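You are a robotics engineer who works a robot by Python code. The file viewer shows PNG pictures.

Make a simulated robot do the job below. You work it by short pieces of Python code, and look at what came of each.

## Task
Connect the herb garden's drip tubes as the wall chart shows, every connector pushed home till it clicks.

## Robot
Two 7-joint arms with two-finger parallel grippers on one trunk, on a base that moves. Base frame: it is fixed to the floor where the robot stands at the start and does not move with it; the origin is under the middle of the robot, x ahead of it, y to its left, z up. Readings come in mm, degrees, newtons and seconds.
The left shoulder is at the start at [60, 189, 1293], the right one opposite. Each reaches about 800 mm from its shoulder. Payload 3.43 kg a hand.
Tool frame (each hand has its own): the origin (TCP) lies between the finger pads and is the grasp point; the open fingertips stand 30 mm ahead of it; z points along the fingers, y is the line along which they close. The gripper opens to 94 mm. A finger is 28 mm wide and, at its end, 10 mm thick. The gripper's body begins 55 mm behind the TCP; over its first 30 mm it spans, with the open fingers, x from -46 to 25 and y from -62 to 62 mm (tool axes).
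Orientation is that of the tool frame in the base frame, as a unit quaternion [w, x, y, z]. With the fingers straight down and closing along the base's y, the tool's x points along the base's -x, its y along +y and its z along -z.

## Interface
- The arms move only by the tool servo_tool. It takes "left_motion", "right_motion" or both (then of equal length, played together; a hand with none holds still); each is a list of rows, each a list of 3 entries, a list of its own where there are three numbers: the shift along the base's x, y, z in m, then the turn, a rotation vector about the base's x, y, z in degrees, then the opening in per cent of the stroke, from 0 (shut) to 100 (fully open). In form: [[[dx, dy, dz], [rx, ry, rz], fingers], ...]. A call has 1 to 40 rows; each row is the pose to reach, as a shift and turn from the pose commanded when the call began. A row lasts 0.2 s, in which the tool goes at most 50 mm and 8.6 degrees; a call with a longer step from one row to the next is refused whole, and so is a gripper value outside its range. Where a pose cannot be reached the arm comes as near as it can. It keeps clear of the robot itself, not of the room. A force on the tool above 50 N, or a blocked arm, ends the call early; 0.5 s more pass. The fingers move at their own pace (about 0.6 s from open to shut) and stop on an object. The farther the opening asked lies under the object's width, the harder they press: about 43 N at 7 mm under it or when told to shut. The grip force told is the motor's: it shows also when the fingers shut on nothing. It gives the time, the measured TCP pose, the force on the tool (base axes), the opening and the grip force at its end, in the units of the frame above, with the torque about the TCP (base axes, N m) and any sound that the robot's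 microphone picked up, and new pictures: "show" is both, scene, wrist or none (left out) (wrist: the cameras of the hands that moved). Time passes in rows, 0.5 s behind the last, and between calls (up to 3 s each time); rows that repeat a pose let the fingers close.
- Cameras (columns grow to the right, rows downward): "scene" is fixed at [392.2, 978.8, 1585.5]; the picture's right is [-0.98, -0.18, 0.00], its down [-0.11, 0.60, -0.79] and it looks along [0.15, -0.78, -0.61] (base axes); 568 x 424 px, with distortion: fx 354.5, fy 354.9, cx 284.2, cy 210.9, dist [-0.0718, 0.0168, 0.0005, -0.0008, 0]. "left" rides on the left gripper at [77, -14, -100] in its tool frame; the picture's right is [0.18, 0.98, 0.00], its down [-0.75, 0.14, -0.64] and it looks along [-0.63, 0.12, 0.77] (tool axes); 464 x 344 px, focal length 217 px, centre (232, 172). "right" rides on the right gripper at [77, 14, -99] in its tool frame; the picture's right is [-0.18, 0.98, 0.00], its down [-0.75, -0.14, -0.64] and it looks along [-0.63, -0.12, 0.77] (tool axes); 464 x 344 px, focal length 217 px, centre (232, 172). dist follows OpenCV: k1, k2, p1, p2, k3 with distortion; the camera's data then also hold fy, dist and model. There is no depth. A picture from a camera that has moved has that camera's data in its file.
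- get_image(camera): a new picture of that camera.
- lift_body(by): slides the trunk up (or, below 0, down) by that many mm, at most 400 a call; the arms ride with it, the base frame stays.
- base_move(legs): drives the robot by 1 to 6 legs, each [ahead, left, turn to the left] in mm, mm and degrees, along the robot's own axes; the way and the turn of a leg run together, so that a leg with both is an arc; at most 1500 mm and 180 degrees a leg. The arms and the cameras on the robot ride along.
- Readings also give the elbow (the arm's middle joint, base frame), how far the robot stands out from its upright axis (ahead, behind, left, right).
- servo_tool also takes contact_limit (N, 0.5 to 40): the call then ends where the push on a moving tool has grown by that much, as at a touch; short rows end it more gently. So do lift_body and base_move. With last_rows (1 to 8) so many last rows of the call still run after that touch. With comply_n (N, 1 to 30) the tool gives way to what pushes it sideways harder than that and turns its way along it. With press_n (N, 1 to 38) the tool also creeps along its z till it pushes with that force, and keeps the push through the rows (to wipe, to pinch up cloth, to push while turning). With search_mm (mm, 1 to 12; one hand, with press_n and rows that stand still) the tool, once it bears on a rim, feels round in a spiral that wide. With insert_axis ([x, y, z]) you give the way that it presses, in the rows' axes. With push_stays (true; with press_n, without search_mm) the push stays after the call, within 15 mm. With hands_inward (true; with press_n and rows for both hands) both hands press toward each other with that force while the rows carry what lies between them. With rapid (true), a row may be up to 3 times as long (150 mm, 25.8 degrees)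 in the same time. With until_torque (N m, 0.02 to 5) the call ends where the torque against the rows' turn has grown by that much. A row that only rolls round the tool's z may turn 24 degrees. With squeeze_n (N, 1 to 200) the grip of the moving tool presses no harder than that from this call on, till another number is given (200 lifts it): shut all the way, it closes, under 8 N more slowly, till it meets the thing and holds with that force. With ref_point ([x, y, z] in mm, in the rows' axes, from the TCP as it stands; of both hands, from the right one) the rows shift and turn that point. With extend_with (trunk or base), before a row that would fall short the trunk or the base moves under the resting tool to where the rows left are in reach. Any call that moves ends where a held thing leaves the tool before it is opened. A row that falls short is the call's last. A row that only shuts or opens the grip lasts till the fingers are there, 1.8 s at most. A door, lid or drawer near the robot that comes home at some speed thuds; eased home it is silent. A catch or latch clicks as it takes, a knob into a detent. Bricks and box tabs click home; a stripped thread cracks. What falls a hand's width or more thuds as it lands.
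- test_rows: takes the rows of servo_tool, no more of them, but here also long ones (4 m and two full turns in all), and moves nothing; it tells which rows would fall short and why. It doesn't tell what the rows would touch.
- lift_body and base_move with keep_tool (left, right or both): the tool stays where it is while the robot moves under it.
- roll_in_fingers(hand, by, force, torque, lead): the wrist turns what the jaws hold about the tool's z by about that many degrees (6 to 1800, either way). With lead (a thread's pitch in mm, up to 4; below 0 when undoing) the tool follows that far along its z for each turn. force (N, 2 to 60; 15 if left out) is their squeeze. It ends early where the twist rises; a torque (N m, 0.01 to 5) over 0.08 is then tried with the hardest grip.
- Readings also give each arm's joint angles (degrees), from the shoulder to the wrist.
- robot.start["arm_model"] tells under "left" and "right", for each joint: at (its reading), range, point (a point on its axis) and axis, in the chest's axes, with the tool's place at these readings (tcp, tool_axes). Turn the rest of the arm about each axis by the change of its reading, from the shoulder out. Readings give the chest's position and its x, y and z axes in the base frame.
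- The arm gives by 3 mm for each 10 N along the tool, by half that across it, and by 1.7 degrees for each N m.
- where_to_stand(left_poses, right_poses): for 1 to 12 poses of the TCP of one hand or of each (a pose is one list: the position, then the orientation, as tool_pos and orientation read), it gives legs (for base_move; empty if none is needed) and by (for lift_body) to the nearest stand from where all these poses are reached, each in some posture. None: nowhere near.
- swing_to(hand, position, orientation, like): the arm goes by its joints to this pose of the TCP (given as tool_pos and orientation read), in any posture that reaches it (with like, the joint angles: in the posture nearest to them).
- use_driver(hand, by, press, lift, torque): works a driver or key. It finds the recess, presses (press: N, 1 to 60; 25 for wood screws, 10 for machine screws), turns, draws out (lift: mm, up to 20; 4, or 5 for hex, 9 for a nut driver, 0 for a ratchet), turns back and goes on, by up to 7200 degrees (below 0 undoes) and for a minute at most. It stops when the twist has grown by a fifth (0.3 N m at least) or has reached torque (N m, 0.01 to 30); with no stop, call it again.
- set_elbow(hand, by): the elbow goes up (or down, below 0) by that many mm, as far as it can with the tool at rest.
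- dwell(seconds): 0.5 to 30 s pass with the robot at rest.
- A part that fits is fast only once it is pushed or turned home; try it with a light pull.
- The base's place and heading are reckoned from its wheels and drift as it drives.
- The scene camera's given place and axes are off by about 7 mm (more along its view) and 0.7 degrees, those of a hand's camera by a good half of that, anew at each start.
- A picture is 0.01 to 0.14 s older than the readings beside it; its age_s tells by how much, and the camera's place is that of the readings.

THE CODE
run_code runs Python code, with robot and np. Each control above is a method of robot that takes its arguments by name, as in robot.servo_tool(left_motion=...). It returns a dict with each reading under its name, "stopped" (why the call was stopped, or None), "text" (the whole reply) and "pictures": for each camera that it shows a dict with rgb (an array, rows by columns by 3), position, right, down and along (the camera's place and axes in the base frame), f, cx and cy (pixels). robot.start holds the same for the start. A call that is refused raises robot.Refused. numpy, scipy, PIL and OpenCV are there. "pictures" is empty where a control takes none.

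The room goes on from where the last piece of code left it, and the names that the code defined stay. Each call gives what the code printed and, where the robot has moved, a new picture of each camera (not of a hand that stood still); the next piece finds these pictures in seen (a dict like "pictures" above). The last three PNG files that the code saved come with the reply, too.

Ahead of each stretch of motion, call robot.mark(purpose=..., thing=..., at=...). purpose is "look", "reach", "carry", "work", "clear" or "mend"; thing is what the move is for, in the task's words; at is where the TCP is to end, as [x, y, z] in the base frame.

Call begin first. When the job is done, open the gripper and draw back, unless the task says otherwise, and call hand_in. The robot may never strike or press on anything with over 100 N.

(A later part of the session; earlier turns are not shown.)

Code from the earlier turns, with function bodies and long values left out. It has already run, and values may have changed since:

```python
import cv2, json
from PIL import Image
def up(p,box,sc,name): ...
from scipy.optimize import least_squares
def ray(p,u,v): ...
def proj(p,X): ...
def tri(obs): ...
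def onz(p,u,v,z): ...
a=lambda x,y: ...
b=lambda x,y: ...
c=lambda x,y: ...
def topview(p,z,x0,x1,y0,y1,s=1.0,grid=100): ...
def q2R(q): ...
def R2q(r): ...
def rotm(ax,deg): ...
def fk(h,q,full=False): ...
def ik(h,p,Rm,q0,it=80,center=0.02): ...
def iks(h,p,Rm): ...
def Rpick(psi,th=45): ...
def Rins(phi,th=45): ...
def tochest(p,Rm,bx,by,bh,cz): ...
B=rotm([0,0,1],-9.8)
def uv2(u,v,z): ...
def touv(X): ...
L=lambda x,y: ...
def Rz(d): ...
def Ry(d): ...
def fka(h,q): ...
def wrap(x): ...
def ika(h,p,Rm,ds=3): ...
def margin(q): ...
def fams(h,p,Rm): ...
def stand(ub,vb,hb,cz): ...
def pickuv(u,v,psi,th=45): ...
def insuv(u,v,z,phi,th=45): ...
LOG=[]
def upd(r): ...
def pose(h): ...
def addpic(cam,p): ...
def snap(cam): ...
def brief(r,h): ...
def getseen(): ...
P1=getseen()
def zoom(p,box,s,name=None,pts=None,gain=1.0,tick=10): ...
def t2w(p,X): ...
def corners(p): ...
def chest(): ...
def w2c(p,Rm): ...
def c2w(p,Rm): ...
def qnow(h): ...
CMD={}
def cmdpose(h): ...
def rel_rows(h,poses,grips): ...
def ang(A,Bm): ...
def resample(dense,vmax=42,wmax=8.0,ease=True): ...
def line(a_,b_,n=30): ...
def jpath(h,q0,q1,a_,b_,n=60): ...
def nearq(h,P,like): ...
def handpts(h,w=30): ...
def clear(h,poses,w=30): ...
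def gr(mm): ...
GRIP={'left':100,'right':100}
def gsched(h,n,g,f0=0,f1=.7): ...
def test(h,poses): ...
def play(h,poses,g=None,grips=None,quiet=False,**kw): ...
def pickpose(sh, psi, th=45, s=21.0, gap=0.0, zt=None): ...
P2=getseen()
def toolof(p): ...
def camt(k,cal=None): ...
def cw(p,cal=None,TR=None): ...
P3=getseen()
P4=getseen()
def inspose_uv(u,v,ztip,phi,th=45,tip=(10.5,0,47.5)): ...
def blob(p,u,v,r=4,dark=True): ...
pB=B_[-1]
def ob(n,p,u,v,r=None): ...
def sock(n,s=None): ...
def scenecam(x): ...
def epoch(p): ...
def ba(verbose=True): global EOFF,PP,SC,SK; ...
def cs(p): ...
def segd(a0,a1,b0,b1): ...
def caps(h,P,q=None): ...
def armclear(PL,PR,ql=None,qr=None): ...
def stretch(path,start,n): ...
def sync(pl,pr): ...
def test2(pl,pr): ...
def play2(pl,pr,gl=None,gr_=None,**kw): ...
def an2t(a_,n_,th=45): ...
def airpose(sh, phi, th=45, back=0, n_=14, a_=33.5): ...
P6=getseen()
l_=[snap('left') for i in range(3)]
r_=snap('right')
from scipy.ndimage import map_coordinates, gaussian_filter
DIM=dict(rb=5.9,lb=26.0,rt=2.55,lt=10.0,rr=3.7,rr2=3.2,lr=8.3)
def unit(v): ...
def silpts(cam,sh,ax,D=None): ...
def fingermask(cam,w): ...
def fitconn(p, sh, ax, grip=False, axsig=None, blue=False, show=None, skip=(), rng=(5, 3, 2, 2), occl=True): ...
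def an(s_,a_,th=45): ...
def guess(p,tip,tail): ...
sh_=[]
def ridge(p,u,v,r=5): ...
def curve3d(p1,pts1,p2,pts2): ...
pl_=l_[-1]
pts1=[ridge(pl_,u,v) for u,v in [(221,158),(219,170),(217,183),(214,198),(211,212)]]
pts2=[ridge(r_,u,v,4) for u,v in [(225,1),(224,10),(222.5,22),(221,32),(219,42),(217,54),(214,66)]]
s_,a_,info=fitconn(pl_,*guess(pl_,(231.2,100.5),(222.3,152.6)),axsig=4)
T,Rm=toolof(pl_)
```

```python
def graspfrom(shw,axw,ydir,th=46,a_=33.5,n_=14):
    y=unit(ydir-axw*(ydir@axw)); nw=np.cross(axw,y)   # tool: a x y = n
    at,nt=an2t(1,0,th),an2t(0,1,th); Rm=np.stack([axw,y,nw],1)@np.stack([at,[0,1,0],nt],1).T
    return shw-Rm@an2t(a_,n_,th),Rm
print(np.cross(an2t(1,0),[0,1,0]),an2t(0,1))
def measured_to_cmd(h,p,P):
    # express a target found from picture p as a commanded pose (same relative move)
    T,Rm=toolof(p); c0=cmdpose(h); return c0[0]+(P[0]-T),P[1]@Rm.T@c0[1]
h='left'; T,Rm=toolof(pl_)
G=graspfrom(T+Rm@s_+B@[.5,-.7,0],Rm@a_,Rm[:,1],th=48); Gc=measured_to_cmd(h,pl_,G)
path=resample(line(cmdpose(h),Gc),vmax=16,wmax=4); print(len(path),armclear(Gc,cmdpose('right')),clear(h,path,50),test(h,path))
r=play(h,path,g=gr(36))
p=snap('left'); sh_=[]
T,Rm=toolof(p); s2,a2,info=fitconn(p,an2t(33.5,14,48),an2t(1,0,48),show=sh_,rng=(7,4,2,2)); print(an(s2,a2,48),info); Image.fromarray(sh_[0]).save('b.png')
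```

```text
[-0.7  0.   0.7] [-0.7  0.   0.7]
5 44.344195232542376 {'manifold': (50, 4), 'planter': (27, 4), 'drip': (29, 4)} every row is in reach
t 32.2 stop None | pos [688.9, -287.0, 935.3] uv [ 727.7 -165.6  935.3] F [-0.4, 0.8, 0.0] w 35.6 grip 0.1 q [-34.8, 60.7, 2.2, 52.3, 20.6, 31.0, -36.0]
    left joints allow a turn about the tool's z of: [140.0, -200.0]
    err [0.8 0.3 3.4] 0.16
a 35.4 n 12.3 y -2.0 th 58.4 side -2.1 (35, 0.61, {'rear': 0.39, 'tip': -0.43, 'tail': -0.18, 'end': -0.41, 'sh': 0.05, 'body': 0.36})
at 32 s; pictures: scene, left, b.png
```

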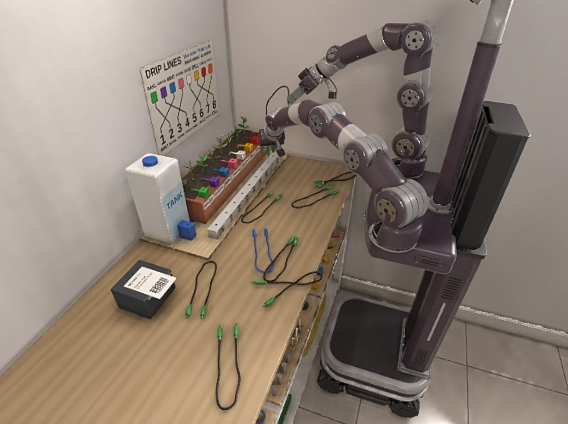

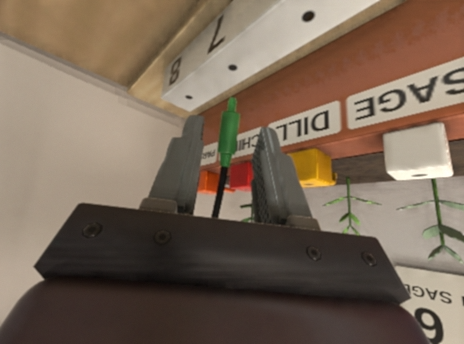

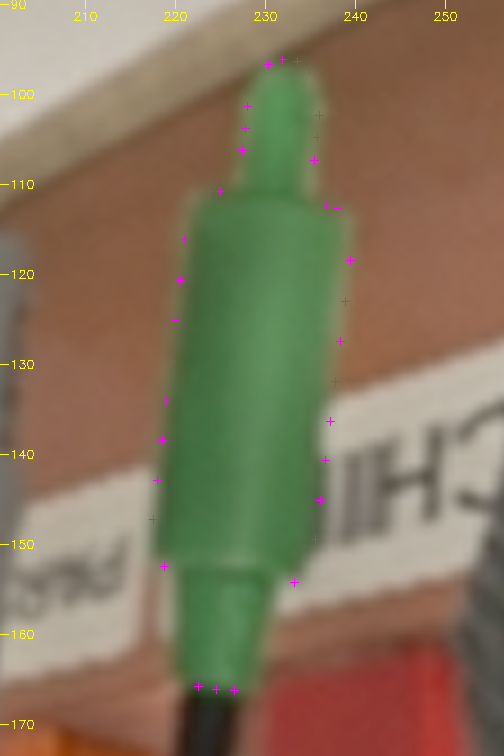

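```python
p2=snap('left'); r2_=snap('right'); T,Rm=toolof(p2)
for nm,o in dict(tip=[(cs(pl_),231.2,100.8),(cs(p2),232.3,96.3)],tail=[(cs(pl_),222.3,152.8),(cs(p2),224.3,166.2)]).items():
    X,rr=tri(o); print(nm,touv(X),an(Rm.T@(X-T),[0,0,1],48),rr)
pts1=[ridge(p2,u,v,6) for u,v in [(223,171),(221,183),(219,196),(216,210)]]
X=curve3d(p2,pts1,r2_,[ridge(r2_,u,v,4) for u,v in [(225,1),(222.5,22),(221,32),(219,42),(217,54),(214,66)]])
for x in X: print(an(Rm.T@(x-T),[0,0,1],48))
s2,a2,info=fitconn(p2,an2t(33.5,14,48),an2t(1,0,48),axsig=.7,rng=(7,4,2,2)); print(an(s2,a2,48),info)
zoom(p2,(170,80,300,220),7,'a.png',pts=proj(cs(p2),corners(cs(p2))),gain=1.3)
zoom(r2_,(190,0,330,80),7,'c.png')
```

```text
tip [ 729.9 -169.2  887.2] a 46.1 n 13.5 y -1.8 th 0.0 side 0.0 [array([-0.7, -0.2]), array([0.9, 0.2])]
tail [ 736.7 -179.9  930.1] a 1.5 n 17.4 y -0.5 th 0.0 side 0.0 [array([-0.5, -0.2]), array([0.7, 0.2])]
(223.4585843373494, 171.0) [ 732.6 -176.   934.6] [226.9  -3.2]
(221.42015209125475, 183.0) [ 733.7 -178.3  941.8] [225.9   3.6]
(218.93503480278423, 196.0) [ 734.7 -180.9  949.6] [224.8  10.9]
(215.8955310504933, 210.0) [ 735.5 -183.7  958.2] [223.5  18.6]
a -1.8 n 11.1 y -1.5 th 0.0 side 0.0
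a -9.3 n 12.1 y -1.6 th 0.0 side 0.0
a -17.6 n 13.2 y -2.0 th 0.0 side 0.0
a -26.6 n 14.3 y -2.5 th 0.0 side 0.0
a 35.3 n 12.9 y -1.8 th 54.6 side -1.5 (35, 0.7, {'rear': 0.34, 'tip': -0.41, 'tail': -0.11, 'end': -0.97, 'sh': 0.2, 'body': 0.35})
at 32 s; pictures: a.png, c.png
```

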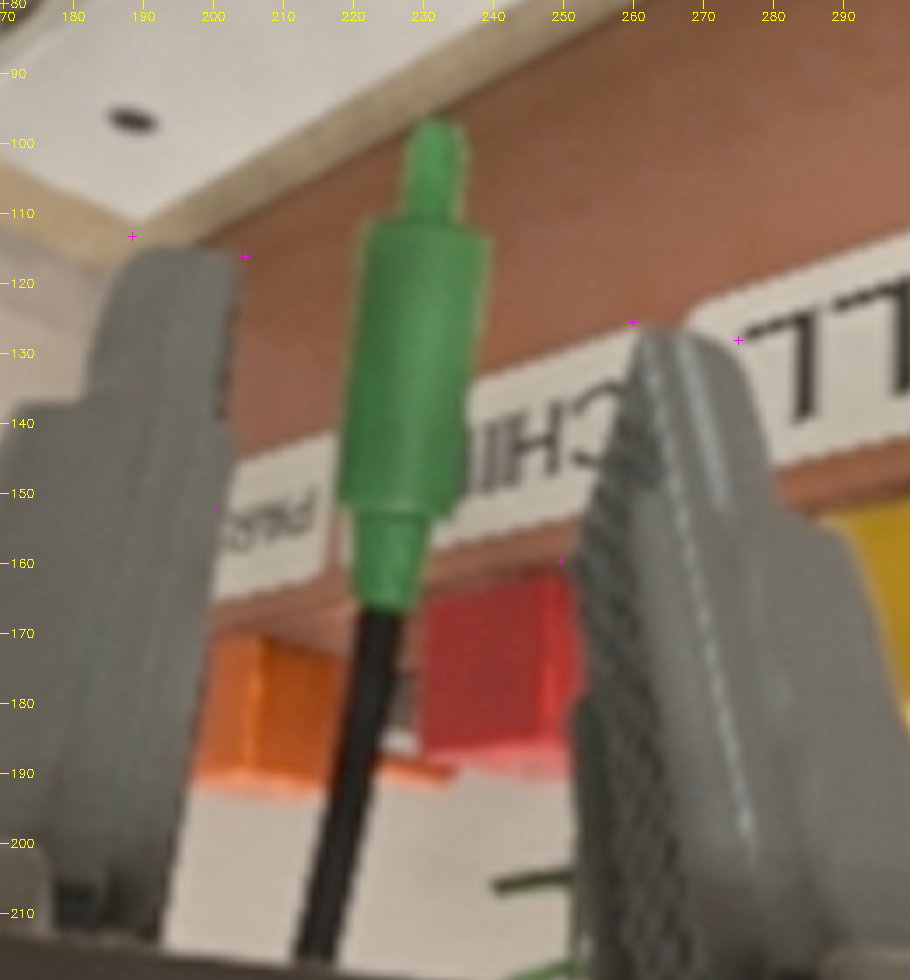

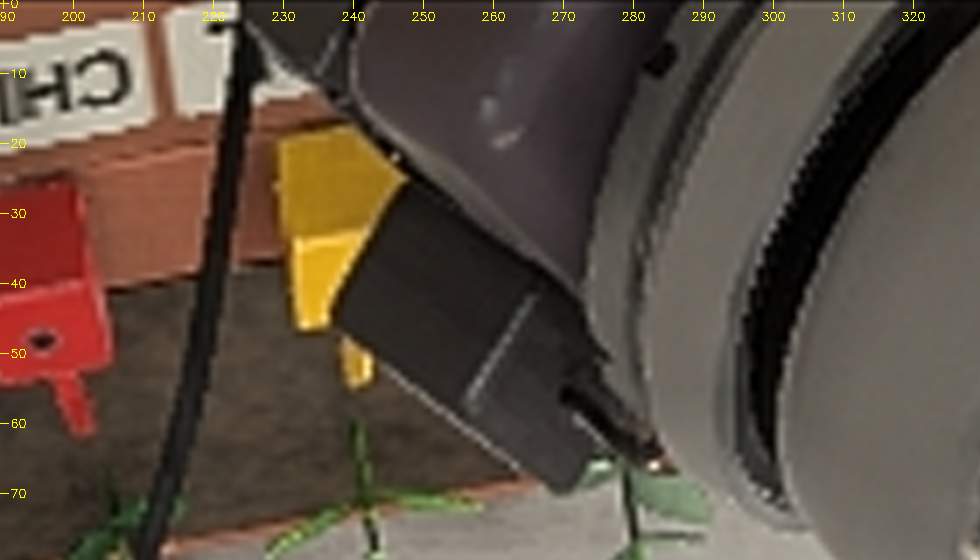

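```python
h='left'; c0=cmdpose(h); tgt=(c0[0]+c0[1]@(np.array([0,-1.6,0])+an2t(2,0,54)),c0[1])
r=play(h,[tgt]*4,grips=[gr(24),0,0,0])
p=cs(P2['right']); print([touv(onz(p,u,v,800)) for u,v in [(339,28),(360,110),(377,180)]])
p=cs(P1['right']); print([touv(onz(p,u,v,800)) for u,v in [(46,62),(110,160)]])
p=snap('left'); sh_=[]
s2,a2,info=fitconn(p,an2t(33.5,14,48),an2t(1,0,54),grip=True,axsig=1,show=sh_,rng=(7,4,2,2)); print(an(s2,a2,54),s2+9.9*a2,info); Image.fromarray(sh_[0]).save('b.png')
zoom(P2['right'],(290,0,464,200),5,'a.png',tick=20)
```

```text
t 33.3 stop None | pos [686.5, -287.2, 931.1] uv [ 725.4 -166.2  931.1] F [0.5, 0.0, -0.1] w 9.9 grip 43.2 q [-35.0, 60.6, 2.5, 52.7, 20.6, 30.6, -35.9]
    left joints allow a turn about the tool's z of: [140.0, -200.0]
    err [0.  0.2 1.2] 0.22
[array([ 708.4, -360.8,  800. ]), array([ 628.8, -363.3,  800. ]), array([ 566. , -364.5,  800. ])]
[array([ 386.3, -355.8,  800. ]), array([ 553.5, -360.3,  800. ])]
a 33.2 n 16.8 y -0.4 th 54.4 side -0.8 [25.  -0.5 38.8] (17, 0.7, {'tip': 0.14, 'tail': -0.06, 'end': -0.77, 'sh': 0.07, 'body': 0.71})
at 33 s; pictures: scene, left, b.png, a.png
```

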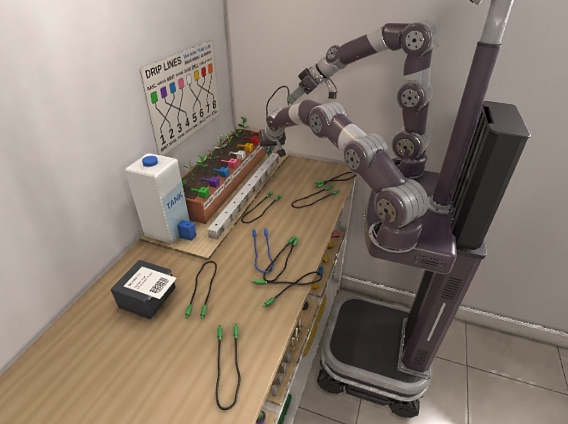

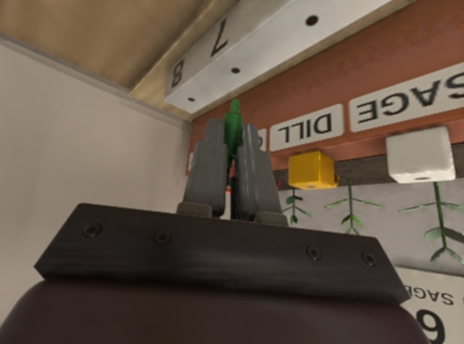

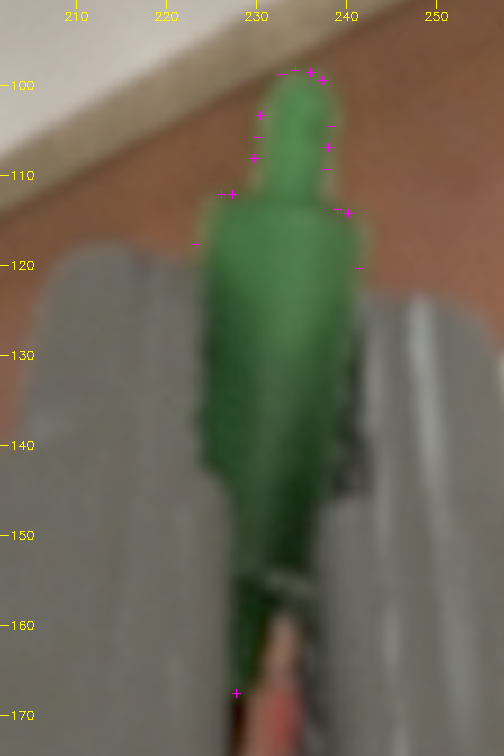

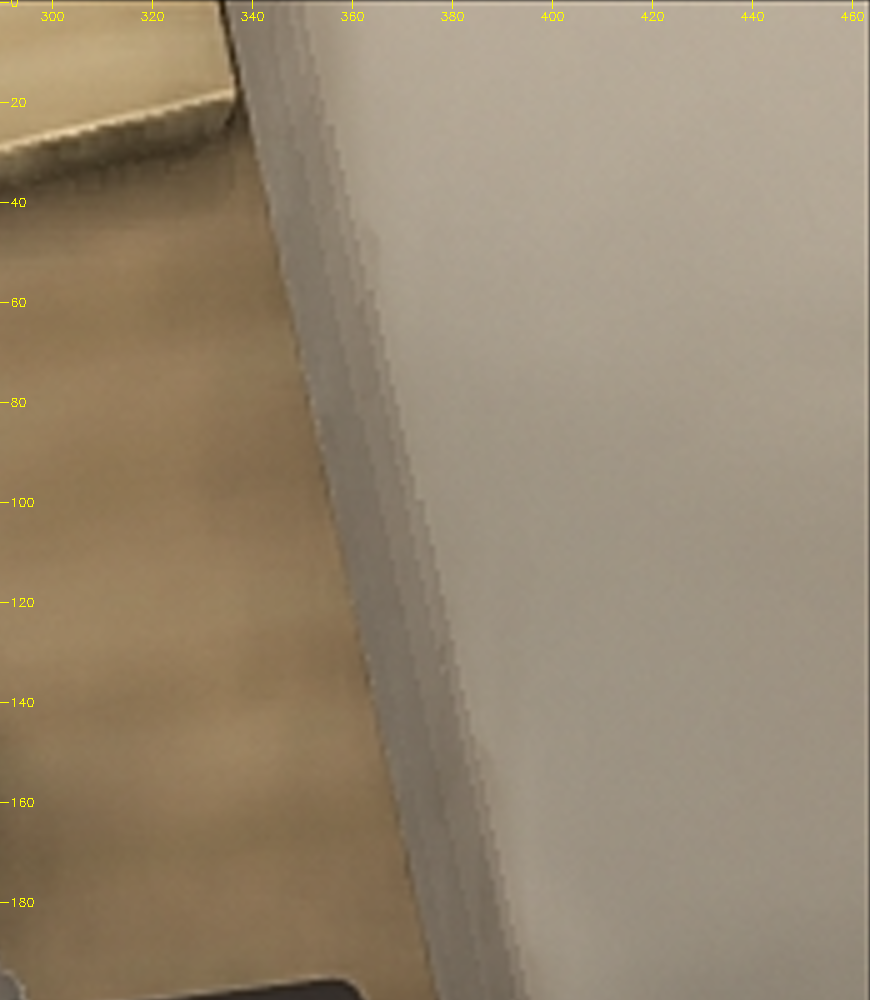

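```python
print([touv(onz(cs(LOG[1]),u,v,0)) for u,v in [(184,3),(184.5,25)]],[touv(onz(cs(LOG[0]),u,v,0)) for u,v in [(345,290),(560,340)]])
# room corner: vertical line seen in two views
for p,(u,v) in ((r_,(152,85)),(pB,(206,123)),(LOG[0],(230,80)),(p2,(197,150))):
    o,d=ray(cs(p),u,v); o=touv(o); d=touv(d); print([np.round((o+d*(U-o[0])/d[0])[:2]).tolist() for U in (960,1000)])
HELD={'right':dict(th=46.5,tip=an2t(42.2,26.0,45)),'left':dict(th=54,tip=an2t(43.2,16.3,54))}
def over(h,X,phi,dz):
    Rm=Rins(phi-9.8,HELD[h]['th']); return np.asarray(X,float)+[0,0,dz]-Rm@HELD[h]['tip'],Rm
p=P4['right']; s3,a3,info=fitconn(p,an2t(32.3,26),an2t(1,0,46),axsig=.7); print(an(s3,a3),info, proj(camt('right'),HELD['right']['tip']))
RO=over('right',sock('orange'),-18,22); LW=over('left',uv2(735,-100,900),-55,0)
print(fams('right',*w2c(*RO)),armclear(LW,RO))
pl,pr=sync(resample(line(cmdpose('left'),LW)),resample(line(cmdpose('right'),RO),vmax=28))
test2(pl,pr)
```

```text
[array([ 293.7, -356.1,    0. ]), array([ 383.7, -368. ,    0. ])] [array([ 358.3, -357.5,   -0. ]), array([-772.9, -396.2,    0. ])]
[[960.0, -368.0], [1000.0, -384.0]]
[[960.0, -361.0], [1000.0, -386.0]]
[[960.0, -324.0], [1000.0, -396.0]]
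[[960.0, -575.0], [1000.0, -639.0]]
a 31.9 n 27.9 y -0.2 th 46.5 side -0.3 (13, 0.2, {'rear': 0.1, 'end': -0.13, 'sh': 0.38, 'tip': 0.08}) [225.3 113. ]
[([15, 30, 23, 73, -18, 7, 19], 48), ([15, 41, 0, 89, 149, -4, -148], 14)] 106.3525251893804
arms [51, 69, 85, 106] L {'manifold': (49, 0), 'planter': (35, 0), 'drip': (37, 4)} R {'wall': (22, 9), 'planter': (58, 9), 'drip': (32, 9)}
every row is in reach
at 33 s; pictures: scene
```

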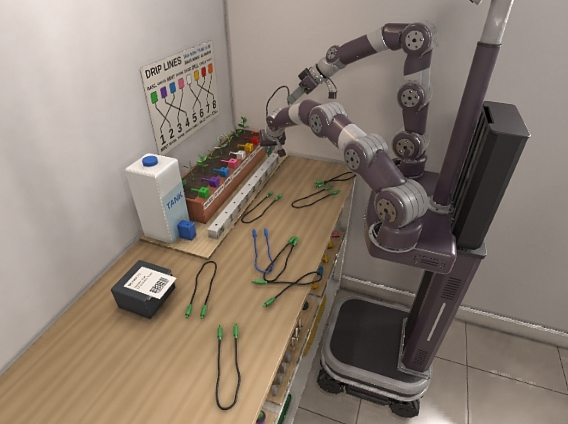

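```python
robot.mark(purpose='carry',thing='first black tube to PARSLEY dripper',at=[float(x) for x in over('right',sock('orange'),-18,-9)[0]])
r=play2(pl,pr)
def aim(h,n,name='a.png',p=None):
    p=snap(h) if p is None else p; c_=cs(p); X=sock(n); uv=proj(c_,X); tipw=c_['T']+c_['R']@HELD[h]['tip']
    bu=blob(p,*uv,4); Xo=onz(c_,*bu,X[2]); 
    print(n,'pred',uv,'seen',np.round(bu,1),'seen-model (uv)',touv(Xo-X),'tip-model',touv(tipw-X),'tip-seen',touv(tipw-Xo))
    zoom(p,(175,65,285,165),9,name,pts=[uv,proj(c_,tipw),proj(c_,[tipw[0],tipw[1],X[2]])],gain=1.3)
    return p,Xo,bu
p,Xo,bu=aim('right','orange')
```

```text
left t 36.0 stop None | pos [699.3, -208.2, 946.0] uv [724.5 -86.1 946. ] F [-0.1, -0.3, -0.2] w 9.9 grip 43.2 q [-24.8, 31.8, 40.9, 56.9, 89.3, 23.9, -108.3]
    left joints allow a turn about the tool's z of: [100.0, -290.0] / right joints allow a turn about the tool's z of: [150.0, -200.0]
    err [-1.   0.7  2.8] 0.39
right t 36.0 stop None | pos [727.2, -424.9, 990.9] uv [ 788.9 -294.9  990.9] F [-0.1, 0.1, -0.8] w 10.4 grip 43.0 q [15.3, 46.3, -10.0, 93.8, -22.3, 3.9, 24.3]
    left joints allow a turn about the tool's z of: [100.0, -290.0] / right joints allow a turn about the tool's z of: [150.0, -200.0]
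    err [ 1.   1.3 -0.6] 0.59
orange pred [217.7  86.1] seen [219.  87.] seen-model (uv) [1.8 0.1 0. ] tip-model [ 1.   2.5 20.9] tip-seen [-0.8  2.4 20.9]
at 36 s; pictures: scene, right, left, a.png
```

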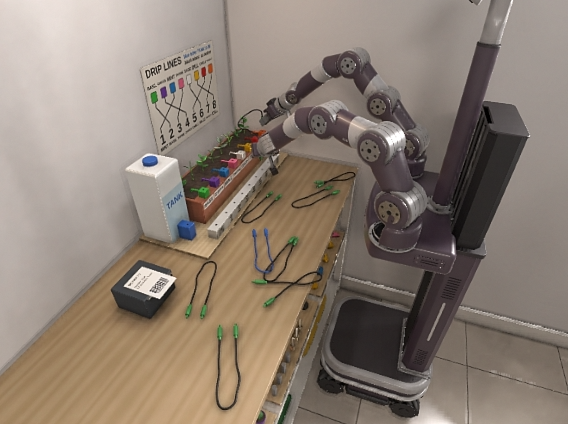

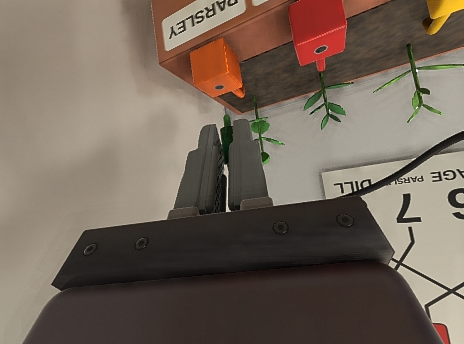

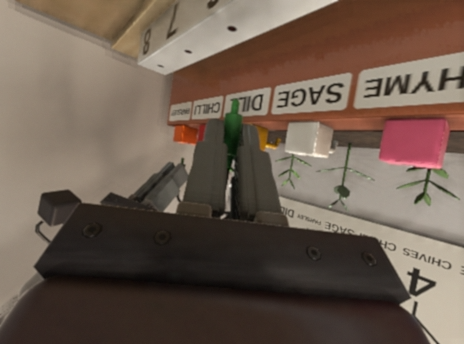

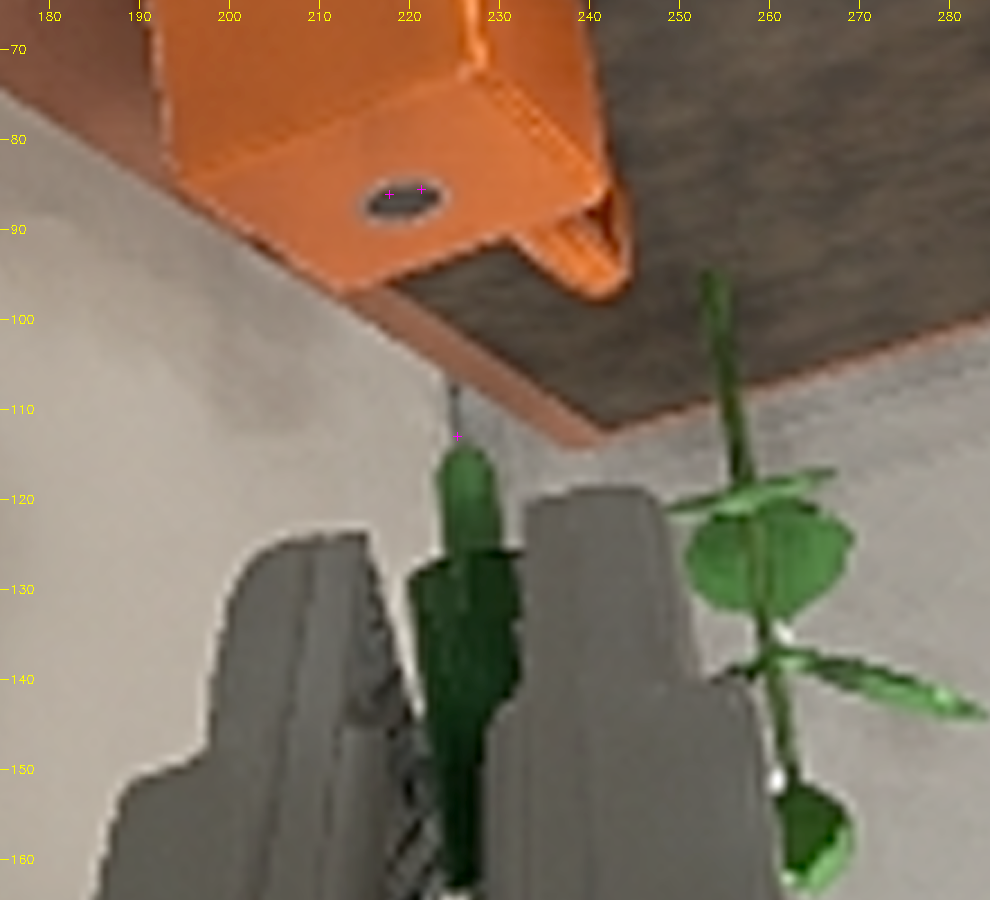

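```python
h='right'; HELD[h]['tip']=an2t(41.8,26.8,45)
c_=cs(p); ob('orange',p,*bu); ob('red',p,*proj(c_,sock('red')),6)
def holeest(p,n,bu):
    c_=cs(p); o,d=ray(c_,*bu); X=sock(n); Xo=onz(c_,*bu,X[2]); e=Xo-X; dh=unit(np.r_[d[:2],0]); return X+e-dh*(e@dh)*.6
def tipw(h,p=None):
    T,Rm=pose(h) if p is None else toolof(p); return T+Rm@HELD[h]['tip']
Hh=holeest(p,'orange',bu); d=Hh-tipw(h,p); print(d)
c0=cmdpose(h); A1=(c0[0]+d+[0,0,3],c0[1]); ZREF=A1[0][2]-3
r=play(h,resample(line(c0,A1),vmax=10))
p=snap(h); im1=zoom(p,(195,85,265,145),9,gain=1.3); print('tip-hole',tipw(h,p)-Hh)
path=resample(line(A1,(A1[0]+[0,0,-14],A1[1])),vmax=1.0,ease=False)
r=play(h,path,contact_limit=4)
p=snap(h); print('tip-hole',tipw(h,p)-Hh); Image.fromarray(np.hstack([im1,zoom(p,(195,85,265,145),9,gain=1.3)])).save('a.png')
```

```text
[ -1.1  -1.6 -21.3]
t 40.3 stop None | pos [725.9, -425.9, 971.4] uv [ 787.8 -296.1  971.4] F [-0.5, -0.3, 0.0] w 10.4 grip 43.2 q [15.5, 45.4, -4.8, 91.7, -34.7, 1.9, 36.5]
    right joints allow a turn about the tool's z of: [160.0, -230.0]
    err [ 0.8  1.8 -1.8] 0.9
tip-hole [-0.3  0.2  3.1]
t 43.4 stop stopped in row 12 (right hand): the force on the tool changed by as much as was asked; the commanded pose now lies on the row's line, as far along as the tool got | pos [725.9, -426.6, 964.3] uv [ 787.9 -296.8  964.3] F [0.8, -0.7, 0.4] w 10.4 grip 42.9 q [15.5, 36.8, 14.8, 80.4, -44.7, 2.0, 46.5]
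    right joints allow a turn about the tool's z of: [160.0, -280.0] / stopped in row 12 (right hand): the force on the tool changed by as much as was asked; the commanded pose now lies on the row's line, as far along as the tool got
    err [0.8 1.1 5.1] 0.44
tip-hole [ 0.1 -0.6 -4.1]
at 43 s; pictures: scene, right, a.png
```

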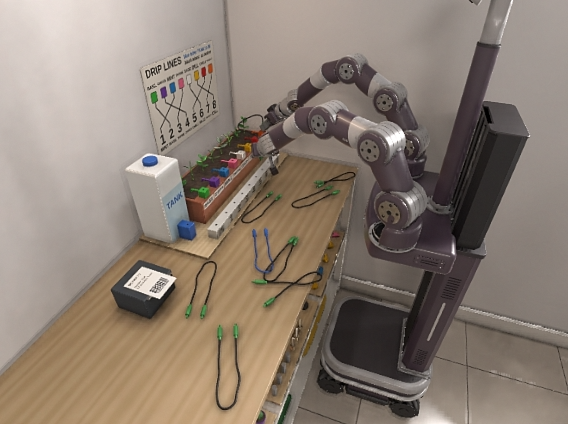

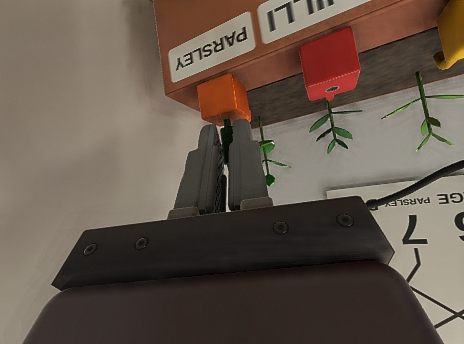

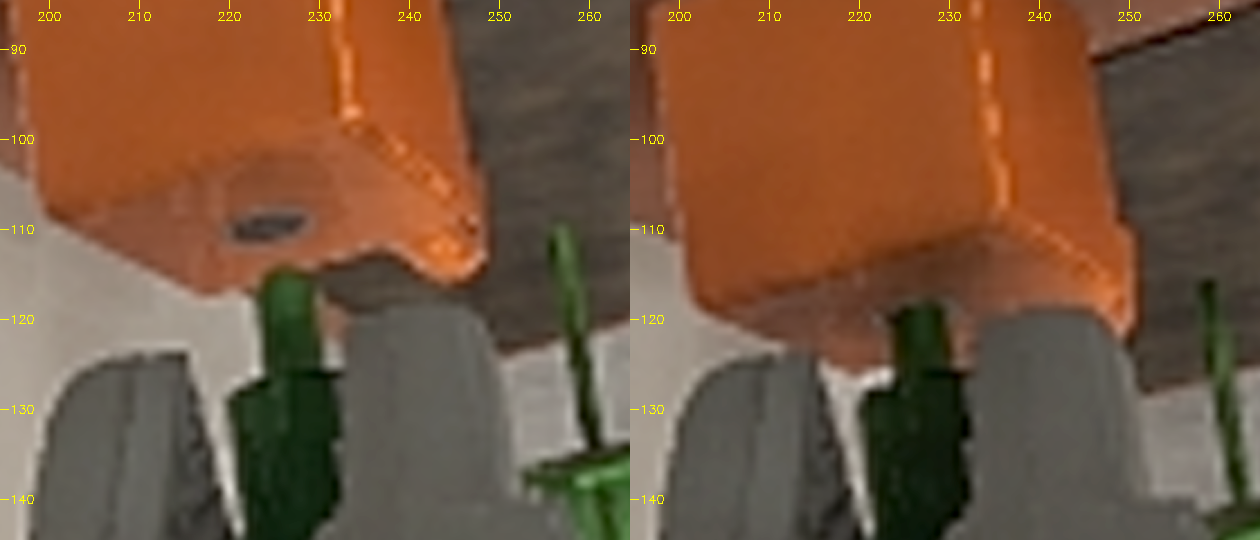

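```python
robot.mark(purpose='work',thing='press connector home in PARSLEY dripper',at=[float(x) for x in cmdpose(h)[0]+[0,0,-6]])
r=play(h,[cmdpose(h)]*6,press_n=18,insert_axis=[0,0,-1]); print(r['text'])
p=snap(h); print('tip-hole',tipw(h,p)-Hh); zoom(p,(195,85,265,170),11,'a.png',gain=1.5)
```

```text
t 45.0 stop None | pos [726.2, -426.3, 959.0] uv [ 788.2 -296.5  959. ] F [-3.6, -0.6, 17.0] w 10.4 grip 43.3 q [15.4, 33.7, 24.1, 73.7, -46.8, 2.1, 48.5]
    right joints allow a turn about the tool's z of: [160.0, -320.0] / heard: snap
    err [ 0.3  0.3 -5.3] 0.74
clock: 45.0
left_tool_pos: [698.4, -206.9, 945.0]
left_orientation: [0.384, 0.478, 0.752, -0.242]
left_ft_force: [0.2, 0.3, -0.7]
left_mean force: [0.13, 0.07, -0.2]
left_moment: [0.02, -0.01, 0.01]
left_width: 9.9
left_finger_force: 43.2
left_joint angles: [-24.8, 32.2, 40.7, 56.7, 89.1, 23.9, -108.1]
left_elbow: [436.4, 72.9, 1212.3]
right_tool_pos: [726.2, -426.3, 959.0]
right_orientation: [0.389, 0.219, 0.89, -0.092]
right_ft_force: [-3.6, -0.6, 17.0]
right_mean force: [-1.46, -0.87, 10.56]
right_moment: [-0.09, -0.2, 0.01]
right_width: 10.4
right_finger_force: 43.3
right_joint angles: [15.4, 33.7, 24.1, 73.7, -46.8, 2.1, 48.5]
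right_elbow: [385.2, -257.6, 1251.1]
right joints allow a turn about the tool's z of: [160.0, -320.0]
trunk travel left (down, up): [-637.0, 353.0]
robot x, y, heading: [142.8, 39.5, -9.6]
stands out: [687.0, 253.0, 276.0, 397.0]
chest position: [142.8, 37.1, 1063.1]
chest axes: [[0.9854, -0.1701, 0.0001], [0.1701, 0.9854, 0.0002], [-0.0002, -0.0002, 1.0]]
heard: snap
tip-hole [ 0.7 -0.3 -9.2]
at 45 s; pictures: scene, right, a.png
```

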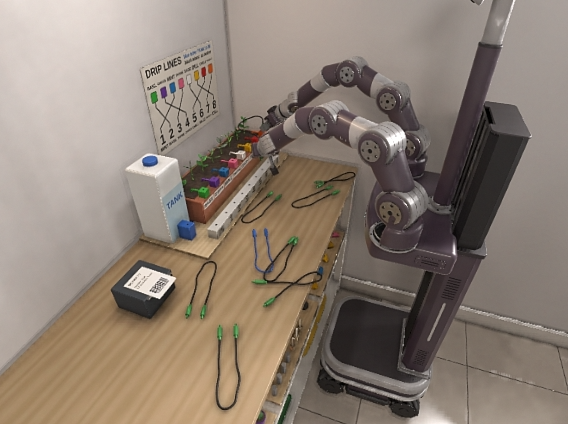

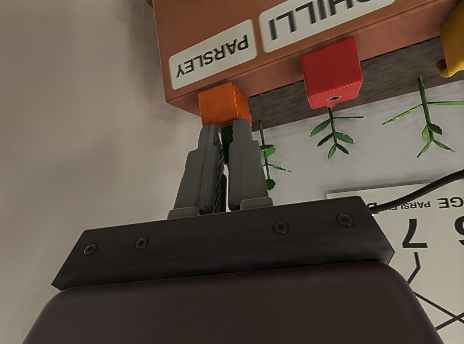

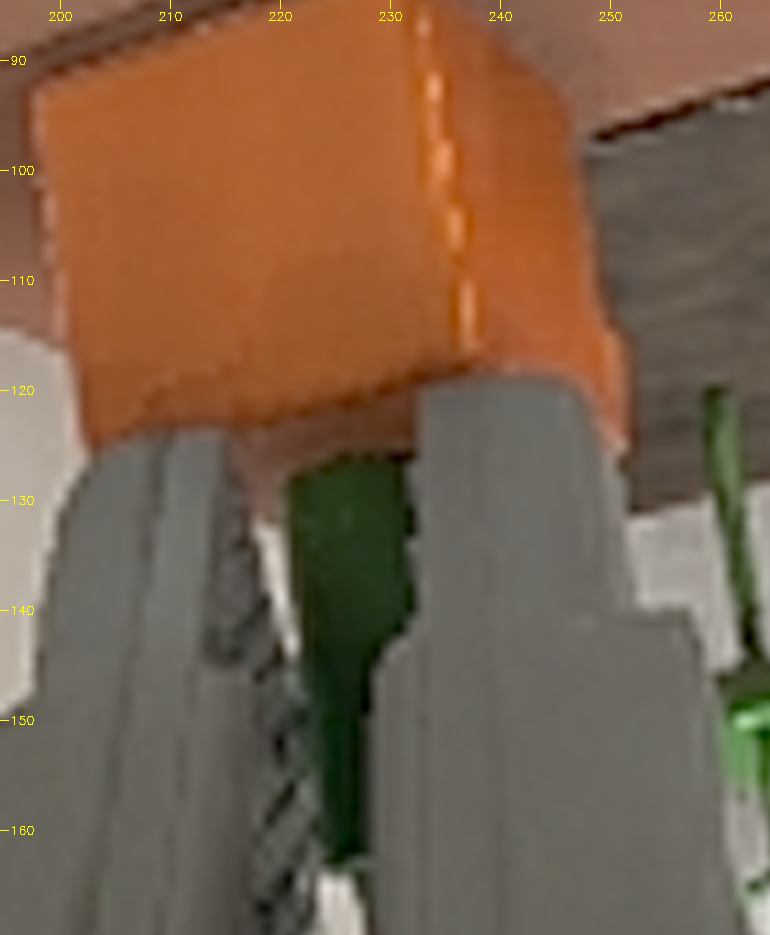

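```python
c0=cmdpose(h)
r=play(h,[(c0[0]+[0,0,.8],c0[1])]*2); print(r.get(h+'_mean force'))
```

```text
t 45.7 stop None | pos [726.2, -426.3, 959.0] uv [ 788.2 -296.5  959. ] F [-2.9, 0.1, 14.5] w 10.4 grip 42.7 q [15.4, 33.8, 23.7, 74.0, -46.7, 2.2, 48.4]
    right joints allow a turn about the tool's z of: [160.0, -320.0]
    err [ 0.   0.  -0.8] 0.26
None
at 46 s; pictures: scene
```

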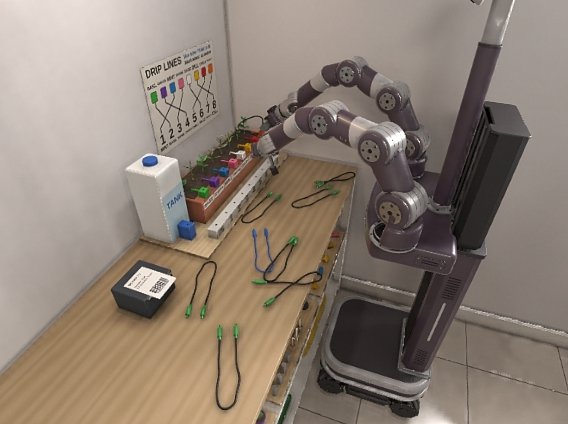

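```python
c0=cmdpose(h)
r=play(h,[(c0[0]+[0,0,z],c0[1]) for z in (2,3.5,4.3,4.3)])
```

```text
t 46.8 stop None | pos [726.4, -426.4, 959.2] uv [ 788.4 -296.5  959.2] F [-0.7, -1.0, 6.7] w 10.4 grip 42.9 q [15.4, 34.9, 20.9, 76.0, -45.9, 2.2, 47.7]
    right joints allow a turn about the tool's z of: [160.0, -310.0]
    err [ 0.2 -0.1 -4.9] 0.62
at 47 s; pictures: scene
```

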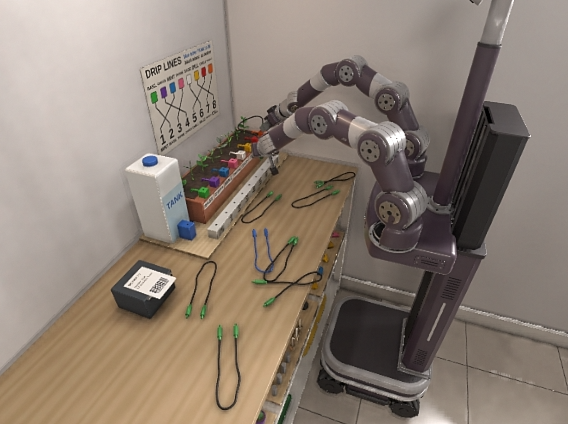

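```python
CMD[h]=None; c0=cmdpose(h)
r=play(h,[(c0[0]+[0,0,z],c0[1]) for z in (2.5,4.5,5,5)]); CMD[h]=None
p=snap(h); zoom(p,(195,85,265,170),11,'a.png',gain=1.5); zoom(snap('scene'),(225,85,315,175),10,'b.png')
```

```text
t 48.1 stop None | pos [726.6, -426.5, 959.3] uv [ 788.6 -296.6  959.3] F [2.4, -2.2, -0.9] w 10.4 grip 43.3 q [15.4, 35.6, 18.5, 77.9, -45.2, 2.2, 47.0]
    right joints allow a turn about the tool's z of: [160.0, -300.0]
    err [ 0.2 -0.1 -4.9] 0.38
at 48 s; pictures: scene, a.png, b.png
```

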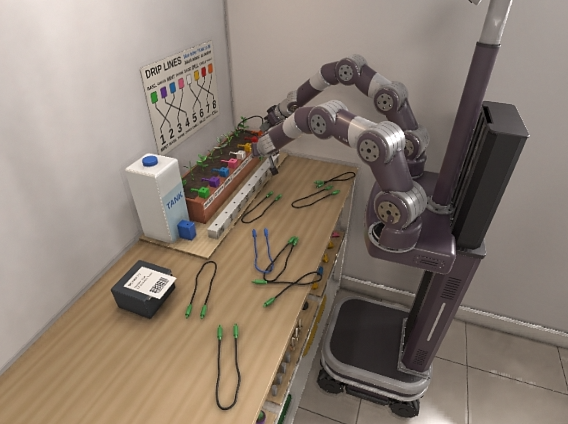

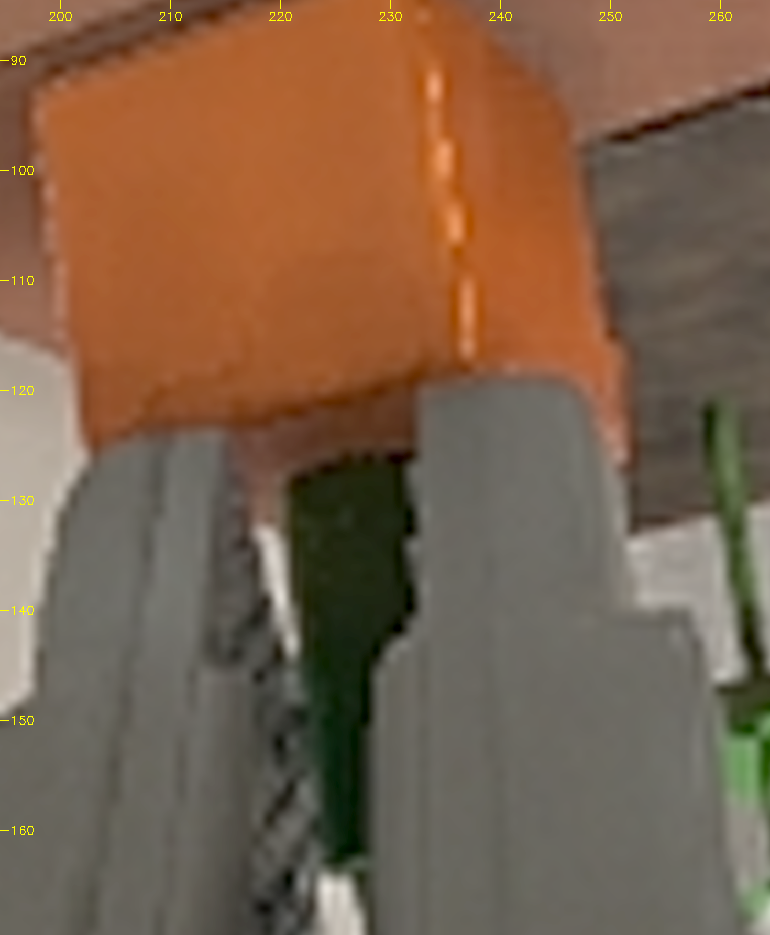

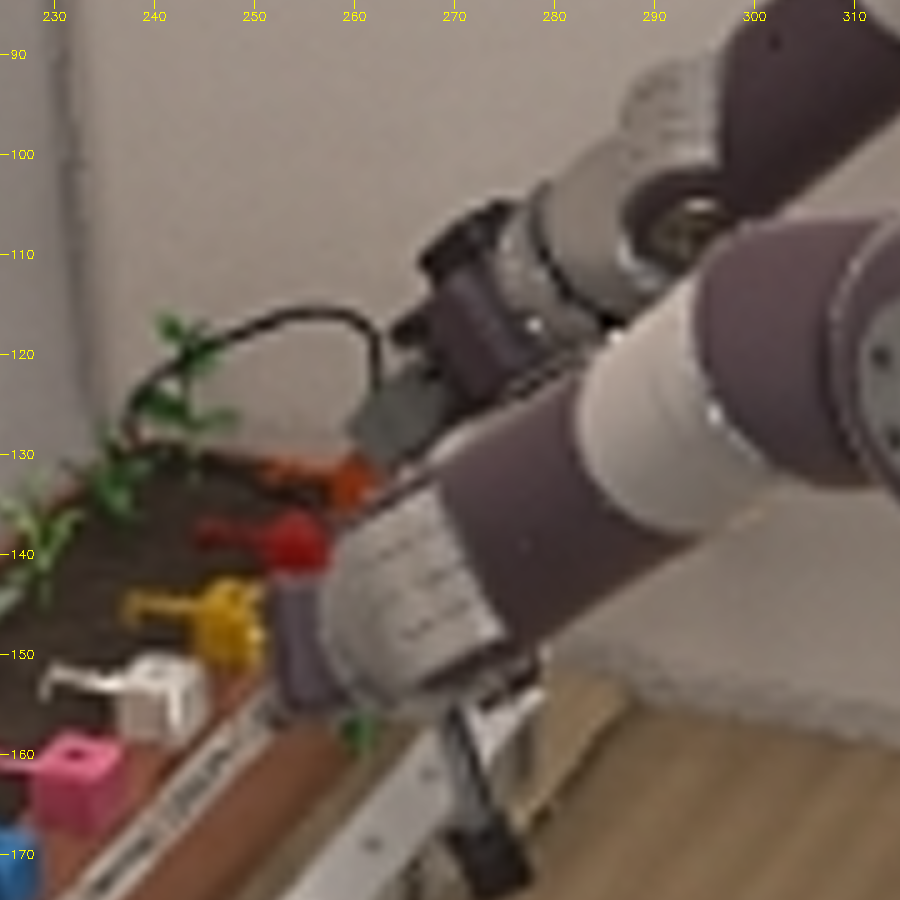

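```python
c0=cmdpose(h)
r=play(h,[(c0[0]+[0,0,2],c0[1])]*2); CMD[h]=None
c0=cmdpose('right'); zt_=c0[1][:,2]
RB=(c0[0]-zt_*45+B@[-10,0,0],c0[1]); RW=(uv2(640,-272,1010),Rins(-8-9.8,45))
LO7=over('left',sock('p7'),-45,20)
print(fams('left',*w2c(*LO7)),armclear(LO7,RW))
pr=[c0]*2+resample(line(c0,RB,10)+line(RB,RW,20)[1:],vmax=32)
plm=resample(line(cmdpose('left'),LO7),vmax=25); pl=[cmdpose('left')]*(len(pr)-len(plm)+1)+plm; pr=pr+[pr[-1]]
test2(pl,pr)
```

```text
t 48.6 stop None | pos [726.7, -426.6, 959.5] uv [ 788.7 -296.7  959.5] F [4.5, -1.1, -3.8] w 10.4 grip 43.5 q [15.5, 36.9, 15.6, 79.9, -44.2, 2.1, 46.0]
    right joints allow a turn about the tool's z of: [160.0, -290.0]
    err [ 0.1 -0.1 -1.8] 0.22
[([-36, 46, 34, 47, 97, 7, -103], 44), ([-36, 50, 23, 57, -61, -8, 55], 48)] 42.26360045604706
arms [102, 102, 71, 42] L {'manifold': (33, 9), 'planter': (27, 9), 'drip': (33, 8)} R {'wall': (21, 0), 'planter': (26, 0), 'drip': (0, 0)}
every row is in reach
at 49 s; pictures: scene
```

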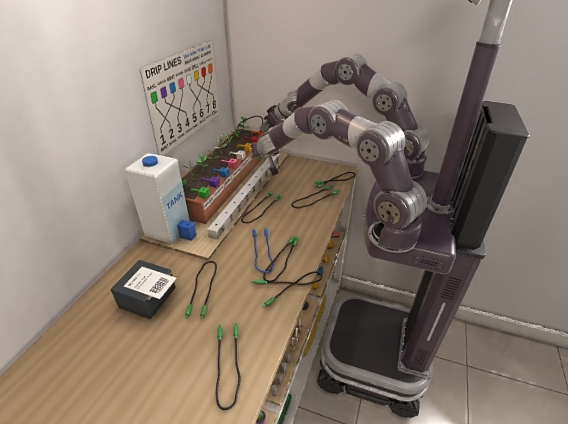

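```python
def play2(pl,pr,gl=None,gr_=None,quiet=False,**kw):
    G={h:(g if isinstance(g,list) else gsched(h,len(pl),g)) for h,g in(('left',gl),('right',gr_))}
    r=upd(robot.servo_tool(left_motion=rel_rows('left',pl,G['left']),right_motion=rel_rows('right',pr,G['right']),**kw))
    for h,ps in (('left',pl),('right',pr)):
        GRIP[h]=G[h][-1]; p,Rm=pose(h); e=p-ps[-1][0]
        CMD[h]=ps[-1] if (r['stopped'] is None and np.linalg.norm(e)<2.5) else None
        print(h,end=' '); brief(r,h,h=='right'); print('    err',e,round(ang(Rm,ps[-1][1]),2))
    return r
def brief(r,h,ex=True):
    print('t',r.get('clock'),'STOP' if r.get('stopped') else '','uv',touv(r[h+'_tool_pos']),'F',r[h+'_ft_force'],'w',r[h+'_width'],'grip',r[h+'_finger_force'],'q',np.round(r[h+'_joint angles']).astype(int).tolist())
    extra=[l for l in r['text'].split('\n') if not any(l.startswith(k) for k in ('clock','left_','right_','trunk travel','robot x','stands out','chest ','left joints','right joints'))]
    if extra and ex: print('   ',' / '.join(extra))
robot.mark(purpose='clear',thing='PARSLEY connector',at=[float(x) for x in RW[0]])
r=play('right',[c0]*2,grips=[gr(28)]*2)
robot.mark(purpose='carry',thing='first black tube to port 7',at=[float(x) for x in over('left',sock('p7'),-45,-9)[0]])
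r=play2(pl[2:],pr[2:]); CMD['right']=None
p,Xo,bu=aim('left','p7')
```

```text
t 50.1  uv [ 788.  -296.8  959.2] F [0.5, -0.5, 0.5] w 28.4 grip 0.2 q [16, 38, 15, 80, -44, 2, 46]
    err [-0.7  0.  -0.3] 0.16
left t 52.4  uv [ 726.  -172.7  914.4] F [-0.6, 0.4, 0.6] w 9.9 grip 43.6 q [-37, 45, 35, 47, 94, 6, -100]
    err [-1.9  0.9  2. ] 0.27
right t 52.4  uv [ 637.5 -272.6 1010.7] F [0.5, -0.4, 0.4] w 28.4 grip 0.0 q [22, 9, 17, 116, -59, -12, 48]
    err [-2.6 -0.1  0.7] 0.39
p7 pred [244.   63.7] seen [243.3  62. ] seen-model (uv) [-2.2  1.   0. ] tip-model [-1.9 -0.9 21.9] tip-seen [ 0.3 -1.9 21.9]
at 53 s; pictures: scene, right, left, a.png
```

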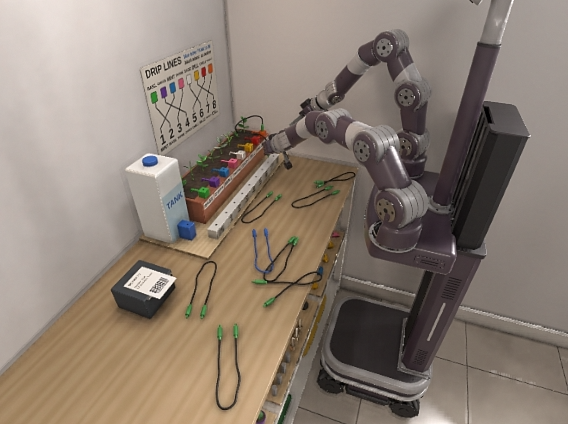

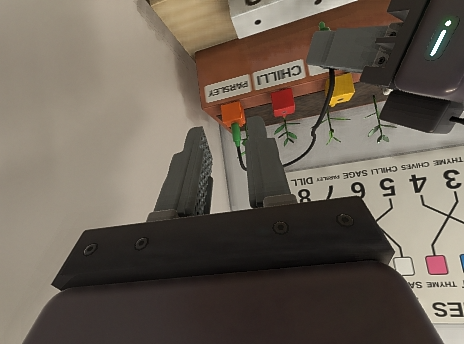

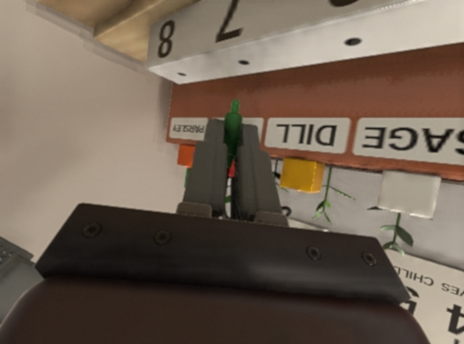

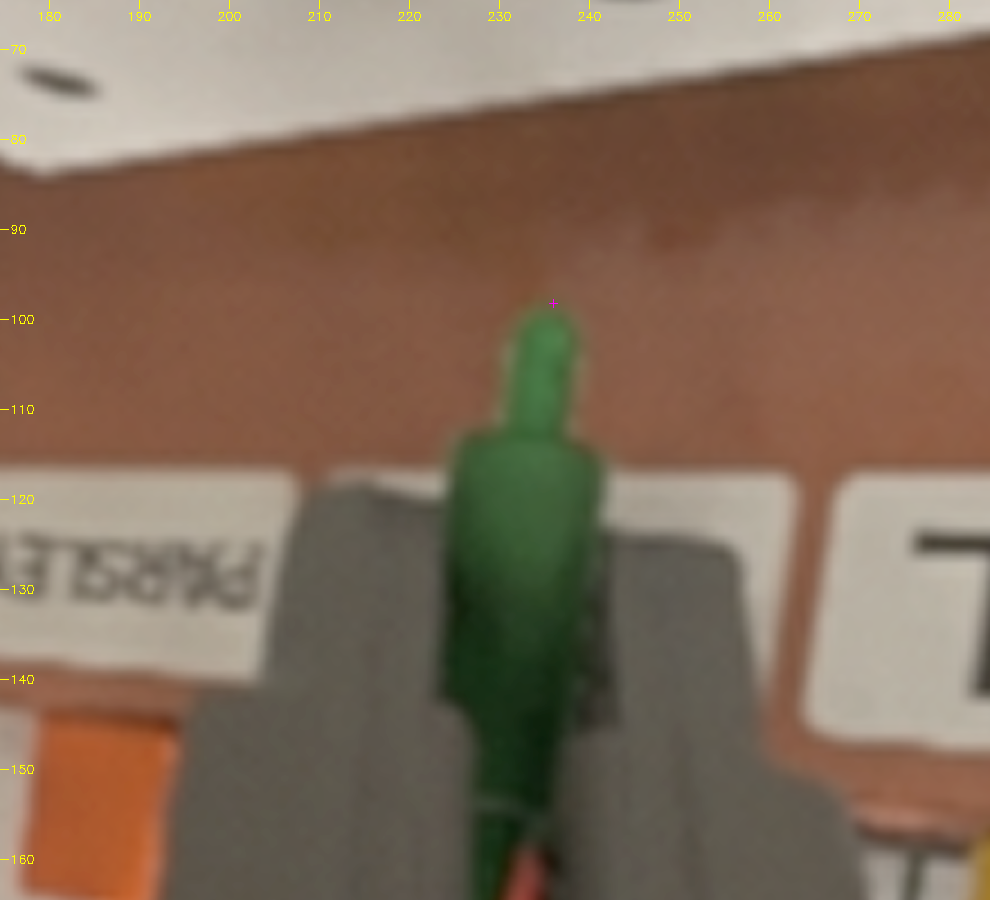

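```python
pr_=snap('right'); pl_=p
cr=cs(pr_); zoom(pr_,(240,0,370,100),9,'a.png',pts=[proj(cr,sock('p7')),proj(cr,sock('p8')),proj(cr,tipw('left',pl_)),proj(cr,tipw('left',pl_)+[0,0,43.7])],gain=1.3)
zoom(pr_,(200,60,400,190),6,'b.png',gain=1.3,tick=20)
print(proj(cr,sock('p7')),proj(cr,tipw('left',pl_)))
```

```text
[318.7   1.4] [321.8  20.5]
at 53 s; pictures: a.png, b.png
```

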